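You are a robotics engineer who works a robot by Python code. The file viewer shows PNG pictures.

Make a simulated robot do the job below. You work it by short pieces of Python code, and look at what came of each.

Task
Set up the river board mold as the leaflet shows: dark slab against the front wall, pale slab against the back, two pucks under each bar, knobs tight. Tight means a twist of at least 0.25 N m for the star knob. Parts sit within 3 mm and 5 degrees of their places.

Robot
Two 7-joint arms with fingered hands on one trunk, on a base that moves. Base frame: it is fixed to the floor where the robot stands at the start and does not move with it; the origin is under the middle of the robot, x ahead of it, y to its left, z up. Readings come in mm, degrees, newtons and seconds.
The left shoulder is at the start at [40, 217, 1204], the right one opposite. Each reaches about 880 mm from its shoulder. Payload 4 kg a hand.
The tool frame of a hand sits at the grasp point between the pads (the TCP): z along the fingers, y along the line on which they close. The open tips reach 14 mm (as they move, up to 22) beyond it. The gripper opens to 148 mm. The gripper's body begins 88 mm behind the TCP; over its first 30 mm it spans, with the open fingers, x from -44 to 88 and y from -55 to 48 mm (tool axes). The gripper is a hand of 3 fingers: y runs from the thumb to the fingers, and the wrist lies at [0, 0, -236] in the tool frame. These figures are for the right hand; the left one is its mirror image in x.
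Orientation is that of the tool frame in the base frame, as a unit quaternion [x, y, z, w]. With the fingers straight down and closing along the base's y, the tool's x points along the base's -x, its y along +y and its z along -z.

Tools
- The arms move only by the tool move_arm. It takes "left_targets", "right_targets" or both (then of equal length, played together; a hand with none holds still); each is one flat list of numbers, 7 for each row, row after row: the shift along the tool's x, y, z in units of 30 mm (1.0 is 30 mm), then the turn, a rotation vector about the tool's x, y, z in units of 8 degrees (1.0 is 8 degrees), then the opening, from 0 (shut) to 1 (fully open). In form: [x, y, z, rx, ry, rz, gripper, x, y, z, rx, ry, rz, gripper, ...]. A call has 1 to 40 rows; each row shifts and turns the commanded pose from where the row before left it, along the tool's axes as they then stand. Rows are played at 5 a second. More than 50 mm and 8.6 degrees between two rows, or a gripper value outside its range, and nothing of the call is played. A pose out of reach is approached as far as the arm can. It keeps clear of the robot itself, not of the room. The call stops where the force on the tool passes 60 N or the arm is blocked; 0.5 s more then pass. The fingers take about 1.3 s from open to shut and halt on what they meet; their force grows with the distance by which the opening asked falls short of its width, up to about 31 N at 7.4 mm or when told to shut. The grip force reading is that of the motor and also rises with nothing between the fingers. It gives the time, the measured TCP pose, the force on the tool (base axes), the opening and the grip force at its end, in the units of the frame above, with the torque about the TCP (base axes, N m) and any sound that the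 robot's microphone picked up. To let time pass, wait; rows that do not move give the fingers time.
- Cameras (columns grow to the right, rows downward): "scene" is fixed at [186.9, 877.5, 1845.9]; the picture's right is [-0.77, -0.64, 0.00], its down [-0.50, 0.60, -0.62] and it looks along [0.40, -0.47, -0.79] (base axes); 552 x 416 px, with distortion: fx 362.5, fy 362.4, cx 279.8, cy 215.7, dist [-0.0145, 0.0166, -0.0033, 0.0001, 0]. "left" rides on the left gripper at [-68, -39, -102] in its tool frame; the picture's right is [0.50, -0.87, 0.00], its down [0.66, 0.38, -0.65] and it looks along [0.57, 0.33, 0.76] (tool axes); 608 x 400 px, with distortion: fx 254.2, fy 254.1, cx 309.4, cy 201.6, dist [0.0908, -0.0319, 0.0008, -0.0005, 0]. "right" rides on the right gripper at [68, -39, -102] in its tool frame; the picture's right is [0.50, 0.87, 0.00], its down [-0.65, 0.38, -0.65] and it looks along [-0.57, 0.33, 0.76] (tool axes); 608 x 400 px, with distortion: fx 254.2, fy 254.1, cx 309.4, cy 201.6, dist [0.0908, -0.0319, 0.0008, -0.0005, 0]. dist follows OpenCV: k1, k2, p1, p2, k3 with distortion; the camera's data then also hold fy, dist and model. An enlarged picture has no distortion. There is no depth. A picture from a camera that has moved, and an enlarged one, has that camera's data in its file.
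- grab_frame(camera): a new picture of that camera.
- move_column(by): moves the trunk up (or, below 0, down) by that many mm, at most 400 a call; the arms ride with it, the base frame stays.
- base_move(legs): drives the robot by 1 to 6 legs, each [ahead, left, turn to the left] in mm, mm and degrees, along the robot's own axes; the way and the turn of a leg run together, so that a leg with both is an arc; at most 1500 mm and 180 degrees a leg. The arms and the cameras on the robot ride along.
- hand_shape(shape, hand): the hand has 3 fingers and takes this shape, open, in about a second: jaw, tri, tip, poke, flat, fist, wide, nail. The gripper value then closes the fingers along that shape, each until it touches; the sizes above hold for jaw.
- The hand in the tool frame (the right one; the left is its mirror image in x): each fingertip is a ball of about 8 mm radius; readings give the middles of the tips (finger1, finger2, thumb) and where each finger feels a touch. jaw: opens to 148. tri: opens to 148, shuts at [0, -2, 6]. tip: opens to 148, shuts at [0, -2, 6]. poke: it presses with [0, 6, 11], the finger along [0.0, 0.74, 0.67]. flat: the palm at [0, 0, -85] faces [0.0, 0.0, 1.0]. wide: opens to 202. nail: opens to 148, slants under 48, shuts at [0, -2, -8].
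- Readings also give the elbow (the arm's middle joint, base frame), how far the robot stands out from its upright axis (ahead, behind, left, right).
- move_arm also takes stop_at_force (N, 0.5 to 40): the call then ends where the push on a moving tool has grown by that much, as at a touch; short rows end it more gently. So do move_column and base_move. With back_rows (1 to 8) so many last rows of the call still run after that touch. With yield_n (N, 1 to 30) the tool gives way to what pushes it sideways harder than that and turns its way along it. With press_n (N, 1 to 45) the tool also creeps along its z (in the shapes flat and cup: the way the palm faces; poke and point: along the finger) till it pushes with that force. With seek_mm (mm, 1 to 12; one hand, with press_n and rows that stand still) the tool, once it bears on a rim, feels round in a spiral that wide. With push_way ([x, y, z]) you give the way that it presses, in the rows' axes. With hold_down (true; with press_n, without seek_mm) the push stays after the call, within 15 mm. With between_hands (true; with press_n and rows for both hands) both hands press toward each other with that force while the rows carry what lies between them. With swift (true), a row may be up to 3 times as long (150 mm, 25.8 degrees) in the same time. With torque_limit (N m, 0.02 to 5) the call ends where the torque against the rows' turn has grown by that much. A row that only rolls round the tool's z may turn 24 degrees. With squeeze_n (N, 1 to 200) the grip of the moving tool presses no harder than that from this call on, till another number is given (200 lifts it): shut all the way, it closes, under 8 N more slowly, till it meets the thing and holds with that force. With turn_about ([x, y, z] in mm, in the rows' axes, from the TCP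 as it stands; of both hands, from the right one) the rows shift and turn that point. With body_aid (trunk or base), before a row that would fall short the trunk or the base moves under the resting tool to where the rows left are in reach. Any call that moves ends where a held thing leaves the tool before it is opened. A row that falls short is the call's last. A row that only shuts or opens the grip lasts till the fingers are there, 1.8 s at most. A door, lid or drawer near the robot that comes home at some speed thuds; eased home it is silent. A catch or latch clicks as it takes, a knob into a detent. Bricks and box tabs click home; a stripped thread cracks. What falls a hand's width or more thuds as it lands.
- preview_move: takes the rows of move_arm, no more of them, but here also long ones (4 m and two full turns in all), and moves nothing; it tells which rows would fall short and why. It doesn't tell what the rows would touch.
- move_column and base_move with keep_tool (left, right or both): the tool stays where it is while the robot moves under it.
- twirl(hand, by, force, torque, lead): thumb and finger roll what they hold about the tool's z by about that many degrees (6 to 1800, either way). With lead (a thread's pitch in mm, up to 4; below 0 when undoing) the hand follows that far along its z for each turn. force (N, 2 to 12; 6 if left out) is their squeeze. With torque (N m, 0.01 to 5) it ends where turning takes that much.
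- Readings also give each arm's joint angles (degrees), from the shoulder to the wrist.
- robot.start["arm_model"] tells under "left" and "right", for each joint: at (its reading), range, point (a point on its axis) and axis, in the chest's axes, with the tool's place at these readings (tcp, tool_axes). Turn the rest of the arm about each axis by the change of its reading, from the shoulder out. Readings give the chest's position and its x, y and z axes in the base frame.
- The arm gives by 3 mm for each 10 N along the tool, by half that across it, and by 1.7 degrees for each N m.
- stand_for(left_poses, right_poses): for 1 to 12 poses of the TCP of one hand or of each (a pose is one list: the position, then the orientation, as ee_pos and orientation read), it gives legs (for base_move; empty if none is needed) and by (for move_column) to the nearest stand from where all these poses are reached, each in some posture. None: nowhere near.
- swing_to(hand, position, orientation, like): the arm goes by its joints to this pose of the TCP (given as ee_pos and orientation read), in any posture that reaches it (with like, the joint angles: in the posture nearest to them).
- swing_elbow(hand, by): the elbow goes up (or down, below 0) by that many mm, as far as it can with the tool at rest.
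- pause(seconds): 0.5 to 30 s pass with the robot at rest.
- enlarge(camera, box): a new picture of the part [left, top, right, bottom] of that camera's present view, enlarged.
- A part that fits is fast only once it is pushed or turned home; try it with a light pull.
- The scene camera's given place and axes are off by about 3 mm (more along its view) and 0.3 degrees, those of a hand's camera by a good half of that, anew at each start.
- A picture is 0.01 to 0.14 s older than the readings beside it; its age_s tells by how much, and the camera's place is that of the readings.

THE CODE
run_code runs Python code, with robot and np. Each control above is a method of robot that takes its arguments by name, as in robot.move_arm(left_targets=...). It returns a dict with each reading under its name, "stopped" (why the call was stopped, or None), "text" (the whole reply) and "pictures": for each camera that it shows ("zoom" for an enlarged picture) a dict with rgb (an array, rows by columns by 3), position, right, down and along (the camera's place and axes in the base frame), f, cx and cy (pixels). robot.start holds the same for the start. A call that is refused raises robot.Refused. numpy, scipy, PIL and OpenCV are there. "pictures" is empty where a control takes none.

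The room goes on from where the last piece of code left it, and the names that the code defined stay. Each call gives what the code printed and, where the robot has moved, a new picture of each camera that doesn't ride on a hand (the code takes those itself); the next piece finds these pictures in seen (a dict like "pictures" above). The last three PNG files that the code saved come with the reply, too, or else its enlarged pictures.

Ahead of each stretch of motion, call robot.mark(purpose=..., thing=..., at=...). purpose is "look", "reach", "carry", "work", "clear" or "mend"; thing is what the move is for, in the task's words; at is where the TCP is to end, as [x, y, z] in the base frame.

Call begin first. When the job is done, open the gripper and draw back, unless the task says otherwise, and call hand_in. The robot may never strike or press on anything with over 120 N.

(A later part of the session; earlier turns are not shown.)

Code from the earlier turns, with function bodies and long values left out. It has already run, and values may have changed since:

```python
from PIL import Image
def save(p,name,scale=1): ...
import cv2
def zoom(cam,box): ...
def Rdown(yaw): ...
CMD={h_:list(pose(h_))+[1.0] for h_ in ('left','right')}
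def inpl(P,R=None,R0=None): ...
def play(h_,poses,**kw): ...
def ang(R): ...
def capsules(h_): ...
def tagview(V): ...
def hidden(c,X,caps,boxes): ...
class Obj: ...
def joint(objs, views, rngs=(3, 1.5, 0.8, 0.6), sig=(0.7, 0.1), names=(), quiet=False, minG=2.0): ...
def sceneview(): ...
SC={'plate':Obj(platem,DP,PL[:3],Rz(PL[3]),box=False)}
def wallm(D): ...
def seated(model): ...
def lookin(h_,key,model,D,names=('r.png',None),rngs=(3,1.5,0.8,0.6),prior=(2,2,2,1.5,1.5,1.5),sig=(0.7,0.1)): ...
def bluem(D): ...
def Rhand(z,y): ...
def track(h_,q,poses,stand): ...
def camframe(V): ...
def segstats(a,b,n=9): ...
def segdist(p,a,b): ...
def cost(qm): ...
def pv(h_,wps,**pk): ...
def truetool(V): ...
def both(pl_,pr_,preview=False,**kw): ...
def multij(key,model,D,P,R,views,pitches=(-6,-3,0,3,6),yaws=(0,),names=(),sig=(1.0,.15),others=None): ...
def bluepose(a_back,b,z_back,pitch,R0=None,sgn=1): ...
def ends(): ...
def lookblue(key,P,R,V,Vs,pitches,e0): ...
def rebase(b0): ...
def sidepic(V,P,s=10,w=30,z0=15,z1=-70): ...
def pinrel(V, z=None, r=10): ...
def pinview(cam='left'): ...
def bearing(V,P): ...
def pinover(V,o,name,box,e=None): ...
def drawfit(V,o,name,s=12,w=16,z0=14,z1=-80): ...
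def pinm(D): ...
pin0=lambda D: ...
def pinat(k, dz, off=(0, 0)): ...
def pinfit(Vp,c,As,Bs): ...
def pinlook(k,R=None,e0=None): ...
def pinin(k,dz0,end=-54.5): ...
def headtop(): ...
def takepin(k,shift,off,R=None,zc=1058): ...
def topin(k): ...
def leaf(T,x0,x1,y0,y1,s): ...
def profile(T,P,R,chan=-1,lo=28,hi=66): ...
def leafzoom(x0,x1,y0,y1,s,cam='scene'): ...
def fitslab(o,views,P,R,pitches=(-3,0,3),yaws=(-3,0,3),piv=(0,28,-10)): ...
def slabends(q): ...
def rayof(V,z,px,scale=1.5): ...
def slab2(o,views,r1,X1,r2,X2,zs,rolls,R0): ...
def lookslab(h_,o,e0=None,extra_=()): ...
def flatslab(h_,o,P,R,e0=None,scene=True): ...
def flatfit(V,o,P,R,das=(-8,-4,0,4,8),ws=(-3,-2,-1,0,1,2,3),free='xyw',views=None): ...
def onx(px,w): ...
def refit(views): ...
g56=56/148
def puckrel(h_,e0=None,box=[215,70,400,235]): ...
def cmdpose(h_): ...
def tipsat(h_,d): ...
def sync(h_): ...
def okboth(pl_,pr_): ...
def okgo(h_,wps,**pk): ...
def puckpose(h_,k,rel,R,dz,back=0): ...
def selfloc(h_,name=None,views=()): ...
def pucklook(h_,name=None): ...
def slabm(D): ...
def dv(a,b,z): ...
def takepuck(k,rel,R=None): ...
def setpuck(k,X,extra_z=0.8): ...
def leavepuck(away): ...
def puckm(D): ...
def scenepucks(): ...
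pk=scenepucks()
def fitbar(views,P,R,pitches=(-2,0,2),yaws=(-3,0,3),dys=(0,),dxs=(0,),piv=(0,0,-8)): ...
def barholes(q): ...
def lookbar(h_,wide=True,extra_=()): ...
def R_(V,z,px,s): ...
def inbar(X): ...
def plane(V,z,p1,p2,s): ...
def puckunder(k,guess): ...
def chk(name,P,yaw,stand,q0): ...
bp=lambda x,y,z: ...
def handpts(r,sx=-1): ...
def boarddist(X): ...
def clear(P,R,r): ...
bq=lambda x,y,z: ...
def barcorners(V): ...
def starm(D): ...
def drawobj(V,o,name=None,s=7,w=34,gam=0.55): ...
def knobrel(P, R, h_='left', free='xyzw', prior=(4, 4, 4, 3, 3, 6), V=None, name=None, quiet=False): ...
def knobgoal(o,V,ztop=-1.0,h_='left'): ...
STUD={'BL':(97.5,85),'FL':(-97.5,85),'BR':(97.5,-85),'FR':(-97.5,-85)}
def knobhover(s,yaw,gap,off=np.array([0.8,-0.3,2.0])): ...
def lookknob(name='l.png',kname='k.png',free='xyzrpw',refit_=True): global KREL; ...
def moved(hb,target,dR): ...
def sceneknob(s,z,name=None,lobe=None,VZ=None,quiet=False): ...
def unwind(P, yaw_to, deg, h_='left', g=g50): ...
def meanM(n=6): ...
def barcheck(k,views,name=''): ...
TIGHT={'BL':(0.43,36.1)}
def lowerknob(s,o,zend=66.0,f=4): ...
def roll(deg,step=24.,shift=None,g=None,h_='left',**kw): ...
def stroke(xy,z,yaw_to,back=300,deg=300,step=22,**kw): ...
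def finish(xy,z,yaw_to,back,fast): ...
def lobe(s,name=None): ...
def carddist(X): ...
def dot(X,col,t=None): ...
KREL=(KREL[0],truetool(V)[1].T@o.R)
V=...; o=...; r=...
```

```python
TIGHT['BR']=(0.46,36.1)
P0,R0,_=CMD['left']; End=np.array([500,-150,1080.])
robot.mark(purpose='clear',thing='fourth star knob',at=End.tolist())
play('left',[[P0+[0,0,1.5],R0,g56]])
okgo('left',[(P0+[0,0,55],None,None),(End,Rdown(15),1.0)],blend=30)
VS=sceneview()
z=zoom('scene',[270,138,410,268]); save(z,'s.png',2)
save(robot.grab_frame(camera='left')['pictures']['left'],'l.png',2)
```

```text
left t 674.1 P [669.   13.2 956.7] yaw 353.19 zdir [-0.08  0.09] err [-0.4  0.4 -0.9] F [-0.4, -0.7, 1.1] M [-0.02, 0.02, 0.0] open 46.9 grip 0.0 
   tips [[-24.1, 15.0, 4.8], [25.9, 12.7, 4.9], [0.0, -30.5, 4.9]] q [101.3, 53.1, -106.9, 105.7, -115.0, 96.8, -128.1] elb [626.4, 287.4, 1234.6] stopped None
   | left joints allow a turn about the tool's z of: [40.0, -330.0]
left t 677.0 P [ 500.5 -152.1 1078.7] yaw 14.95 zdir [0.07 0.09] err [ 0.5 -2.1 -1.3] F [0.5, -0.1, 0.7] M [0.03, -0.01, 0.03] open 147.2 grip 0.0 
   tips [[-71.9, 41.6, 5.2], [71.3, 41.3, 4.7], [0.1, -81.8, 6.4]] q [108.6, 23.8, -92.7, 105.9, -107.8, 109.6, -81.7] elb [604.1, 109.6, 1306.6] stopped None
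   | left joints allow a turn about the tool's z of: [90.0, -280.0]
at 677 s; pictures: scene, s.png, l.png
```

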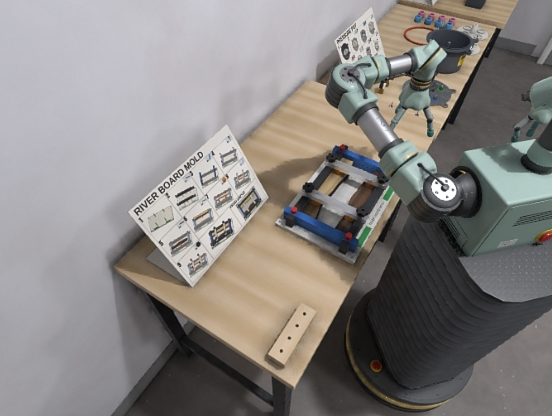

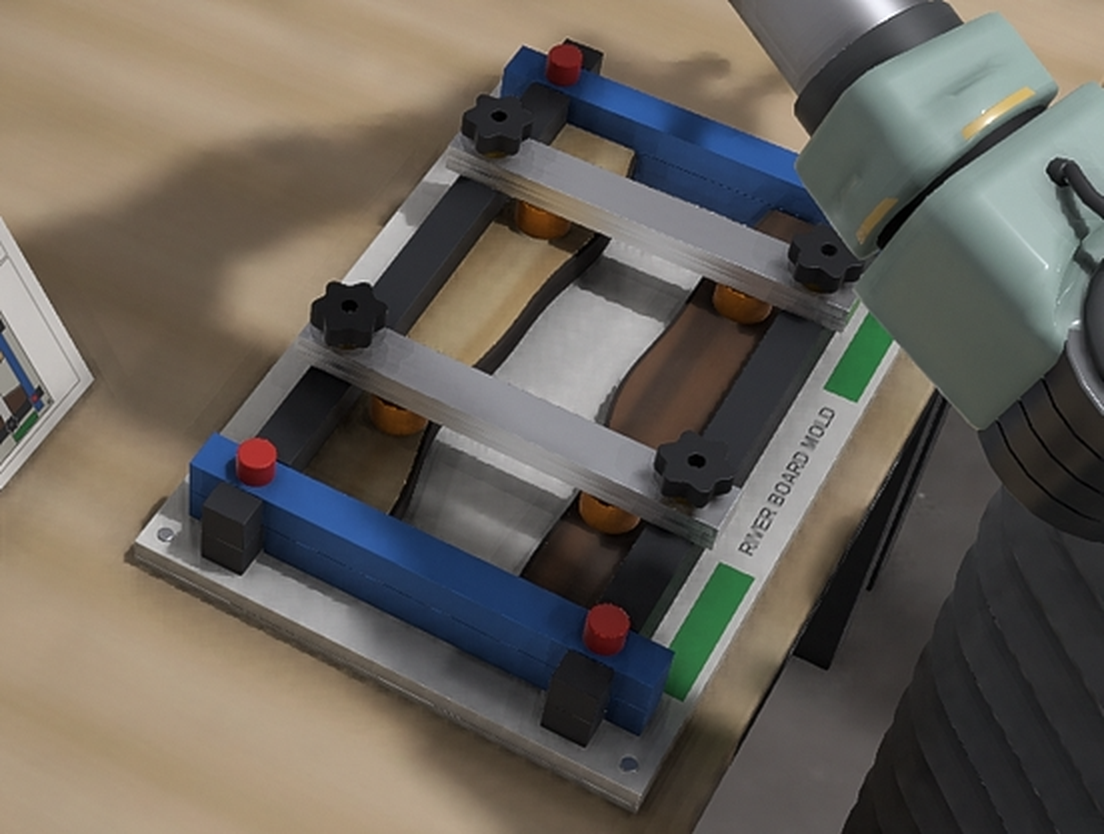

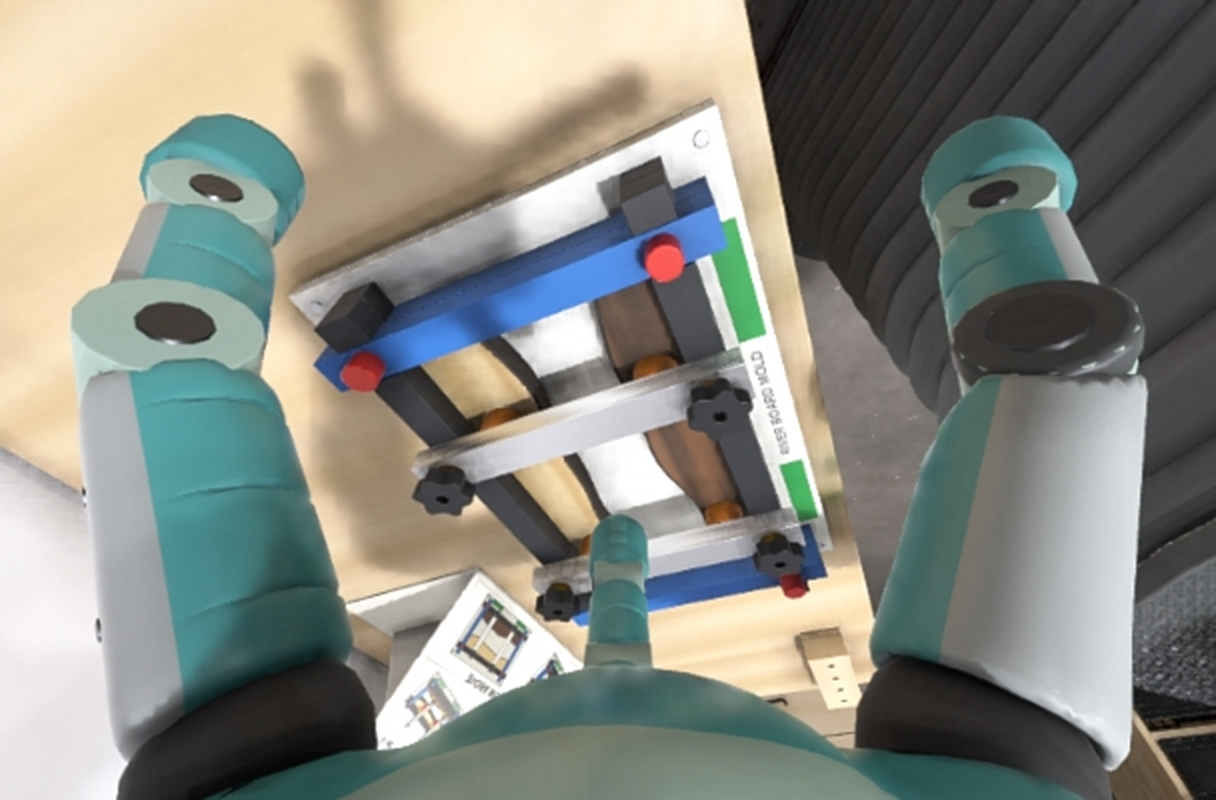

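```python
print('before'); 
for k in SC: print(' ',k,*inpl(SC[k].P,SC[k].R))
V=selfloc('left')
for k in('bar1','bar2'): SC[k].free='xyzw'; SC[k].prior=np.array([1,1,.5,1,1,.5])
refit([VS,V])
ims=[puckunder(k,pk[k]) for k in pk]; Image.fromarray(np.concatenate(ims,1)).save('o.png')
ims=[]
for s in STUD:
    o,im=sceneknob(s,83.2); ims.append(cv2.resize(im,None,fx=.5,fy=.5,interpolation=cv2.INTER_AREA)); print('   at tightening',TIGHT[s])
Image.fromarray(np.concatenate(ims,1)).save('k.png')
pr=robot.start['pictures']['scene']['rgb']; now=robot.grab_frame(camera='scene')['pictures']['scene']['rgb']
Image.fromarray(np.concatenate([pr,now],1).astype(np.uint8)).resize((1656,624),Image.LANCZOS).save('s.png')
```

```text
before
  plate [0. 0. 0.] [0. 0. 0.]
  back [98.04  0.08 43.4 ] [90.06  0.    0.  ]
  front [-97.79   0.25  43.4 ] [90.03  0.    0.  ]
  blueL [ -0.18 177.83  43.4 ] [-0.  0.  0.]
  blueR [   0.12 -177.64   43.4 ] [179.95   0.     0.  ]
  dark [-85.04  -0.11  21.66] [-89.98   0.     0.  ]
  pale [85.28 -0.96 21.87] [90.18  0.    0.  ]
  bar1 [ -0.3 -85.5  62. ] [-179.97    0.      0.  ]
  bar2 [-0.6  84.55 61.5 ] [-0.2  0.   0. ]
back [97.91 -0.03 43.4 ] [90.05  0.    0.  ]  sd [0.06 0.04 0.02]
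front [-97.91   0.34  43.4 ] [90.06  0.    0.  ]  sd [0.07 0.04 0.02]
blueL [ -0.14 177.88  43.4 ] [-0.03  0.    0.  ]  sd [0.06 0.05 0.04]
blueR [   0.12 -177.71   43.4 ] [179.92   0.     0.  ]  sd [0.07 0.06 0.03]
dark [-84.93   0.3   21.66] [-90.01   0.     0.  ]  sd [0.15 0.04 0.03]
pale [85.09 -1.31 21.87] [90.17  0.    0.  ]  sd [0.13 0.05 0.03]
bar1 [ -0.22 -86.22  61.49] [-180.    0.    0.]  sd [0.11 0.05 0.05 0.03]
bar2 [-0.72 84.91 61.67] [-0.36  0.    0.  ]  sd [0.09 0.05 0.05 0.04]
  view err [[-0.5, 3.05, -1.25, -0.15, 0.04, 0.13]] [('s', 'plate', 70, 58), ('s', 'back', 109, 89), ('s', 'front', 97, 74), ('s', 'blueL', 133, 112), ('s', 'blueR', 70, 56), ('s', 'dark', 51, 48), ('s', 'pale', 56, 55), ('s', 'bar1', 101, 68), ('s', 'bar2', 114, 89), ('l', 'plate', 53, 35), ('l', 'back', 80, 77), ('l', 'front', 96, 75), ('l', 'blueL', 65, 58), ('l', 'blueR', 116, 109), ('l', 'dark', 41, 37), ('l', 'pale', 30, 25), ('l', 'bar1', 117, 92), ('l', 'bar2', 89, 65)]
BL [61.69 86.49]
BR [ 61.12 -84.03]
FL [-61.95  86.7 ]
FR [-61.32 -84.76]
BL scene knob top [97.43 84.93 83.48] lobe 37.1 score 96
   at tightening (0.43, 36.1)
FL scene knob top [-97.67  84.94  83.72] lobe 13.6 score 102
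   at tightening (0.4, 12.9)
BR scene knob top [ 97.29 -85.09  83.6 ] lobe 36.9 score 103
   at tightening (0.46, 36.1)
FR scene knob top [-97.73 -85.05  83.74] lobe 11.8 score 94
   at tightening (0.42, 11.1)
at 677 s; pictures: o.png, k.png, s.png
```

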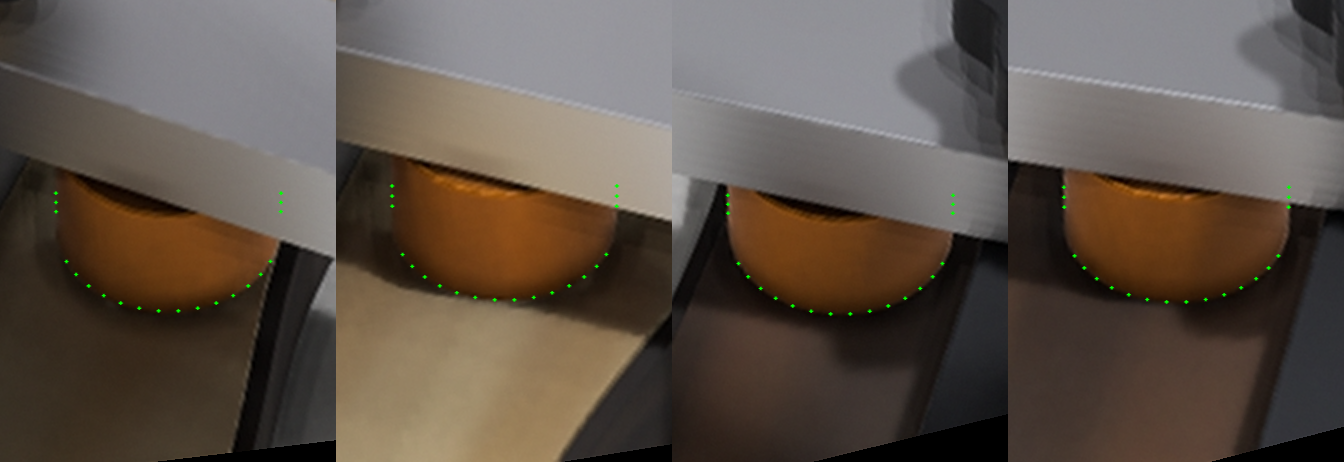

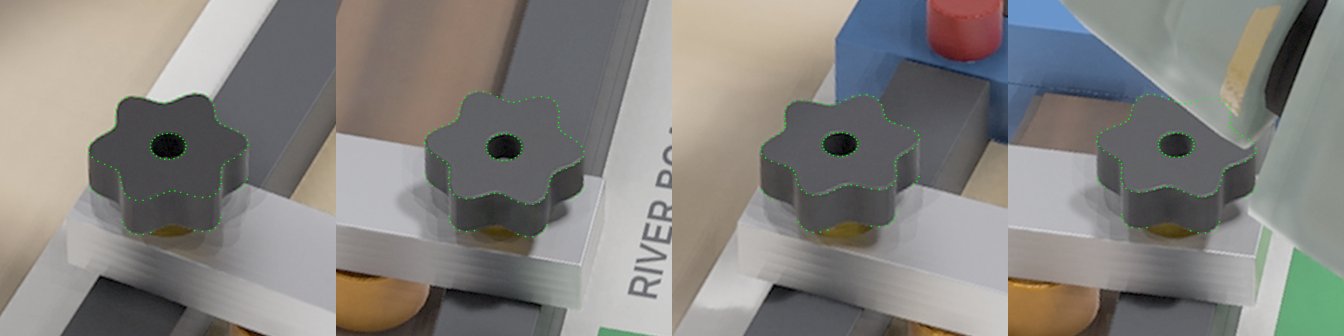

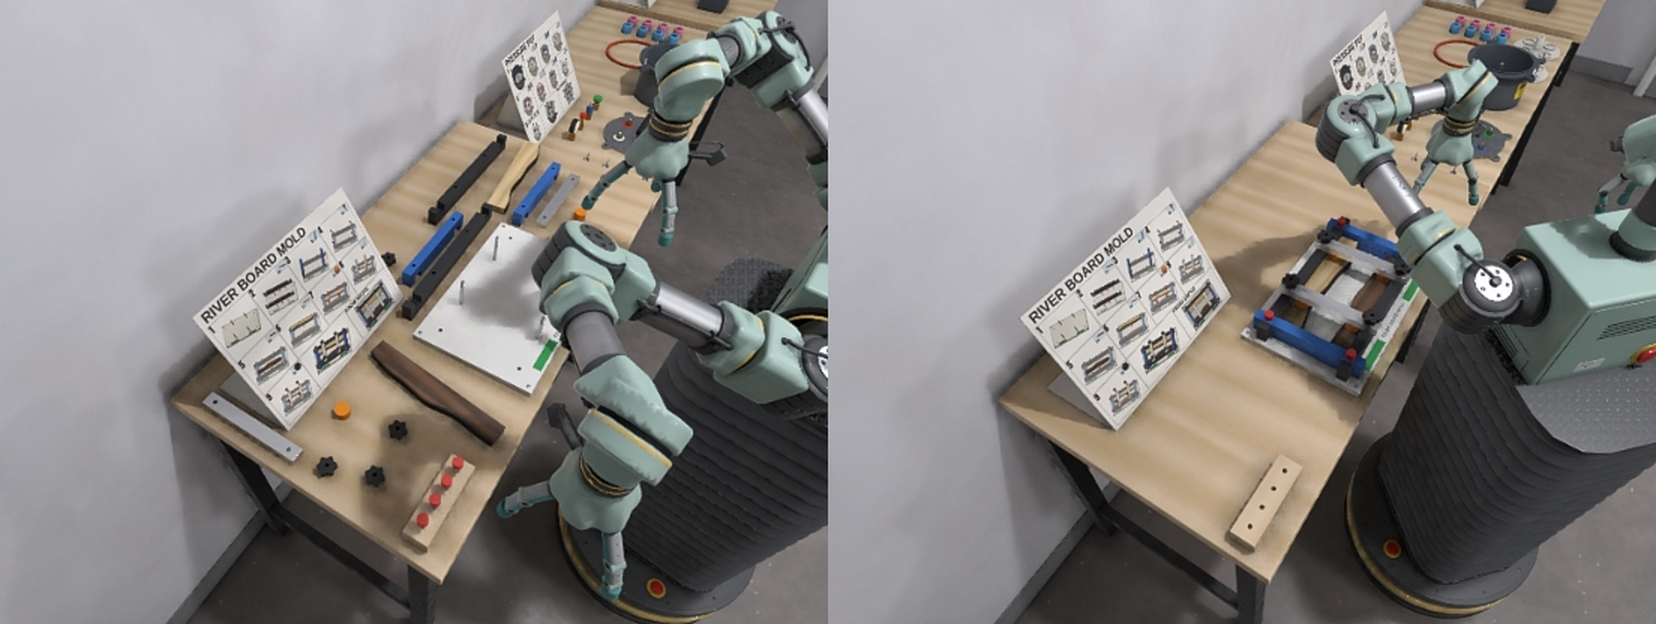

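Request:
hand_in()

```text
Handed in.
```

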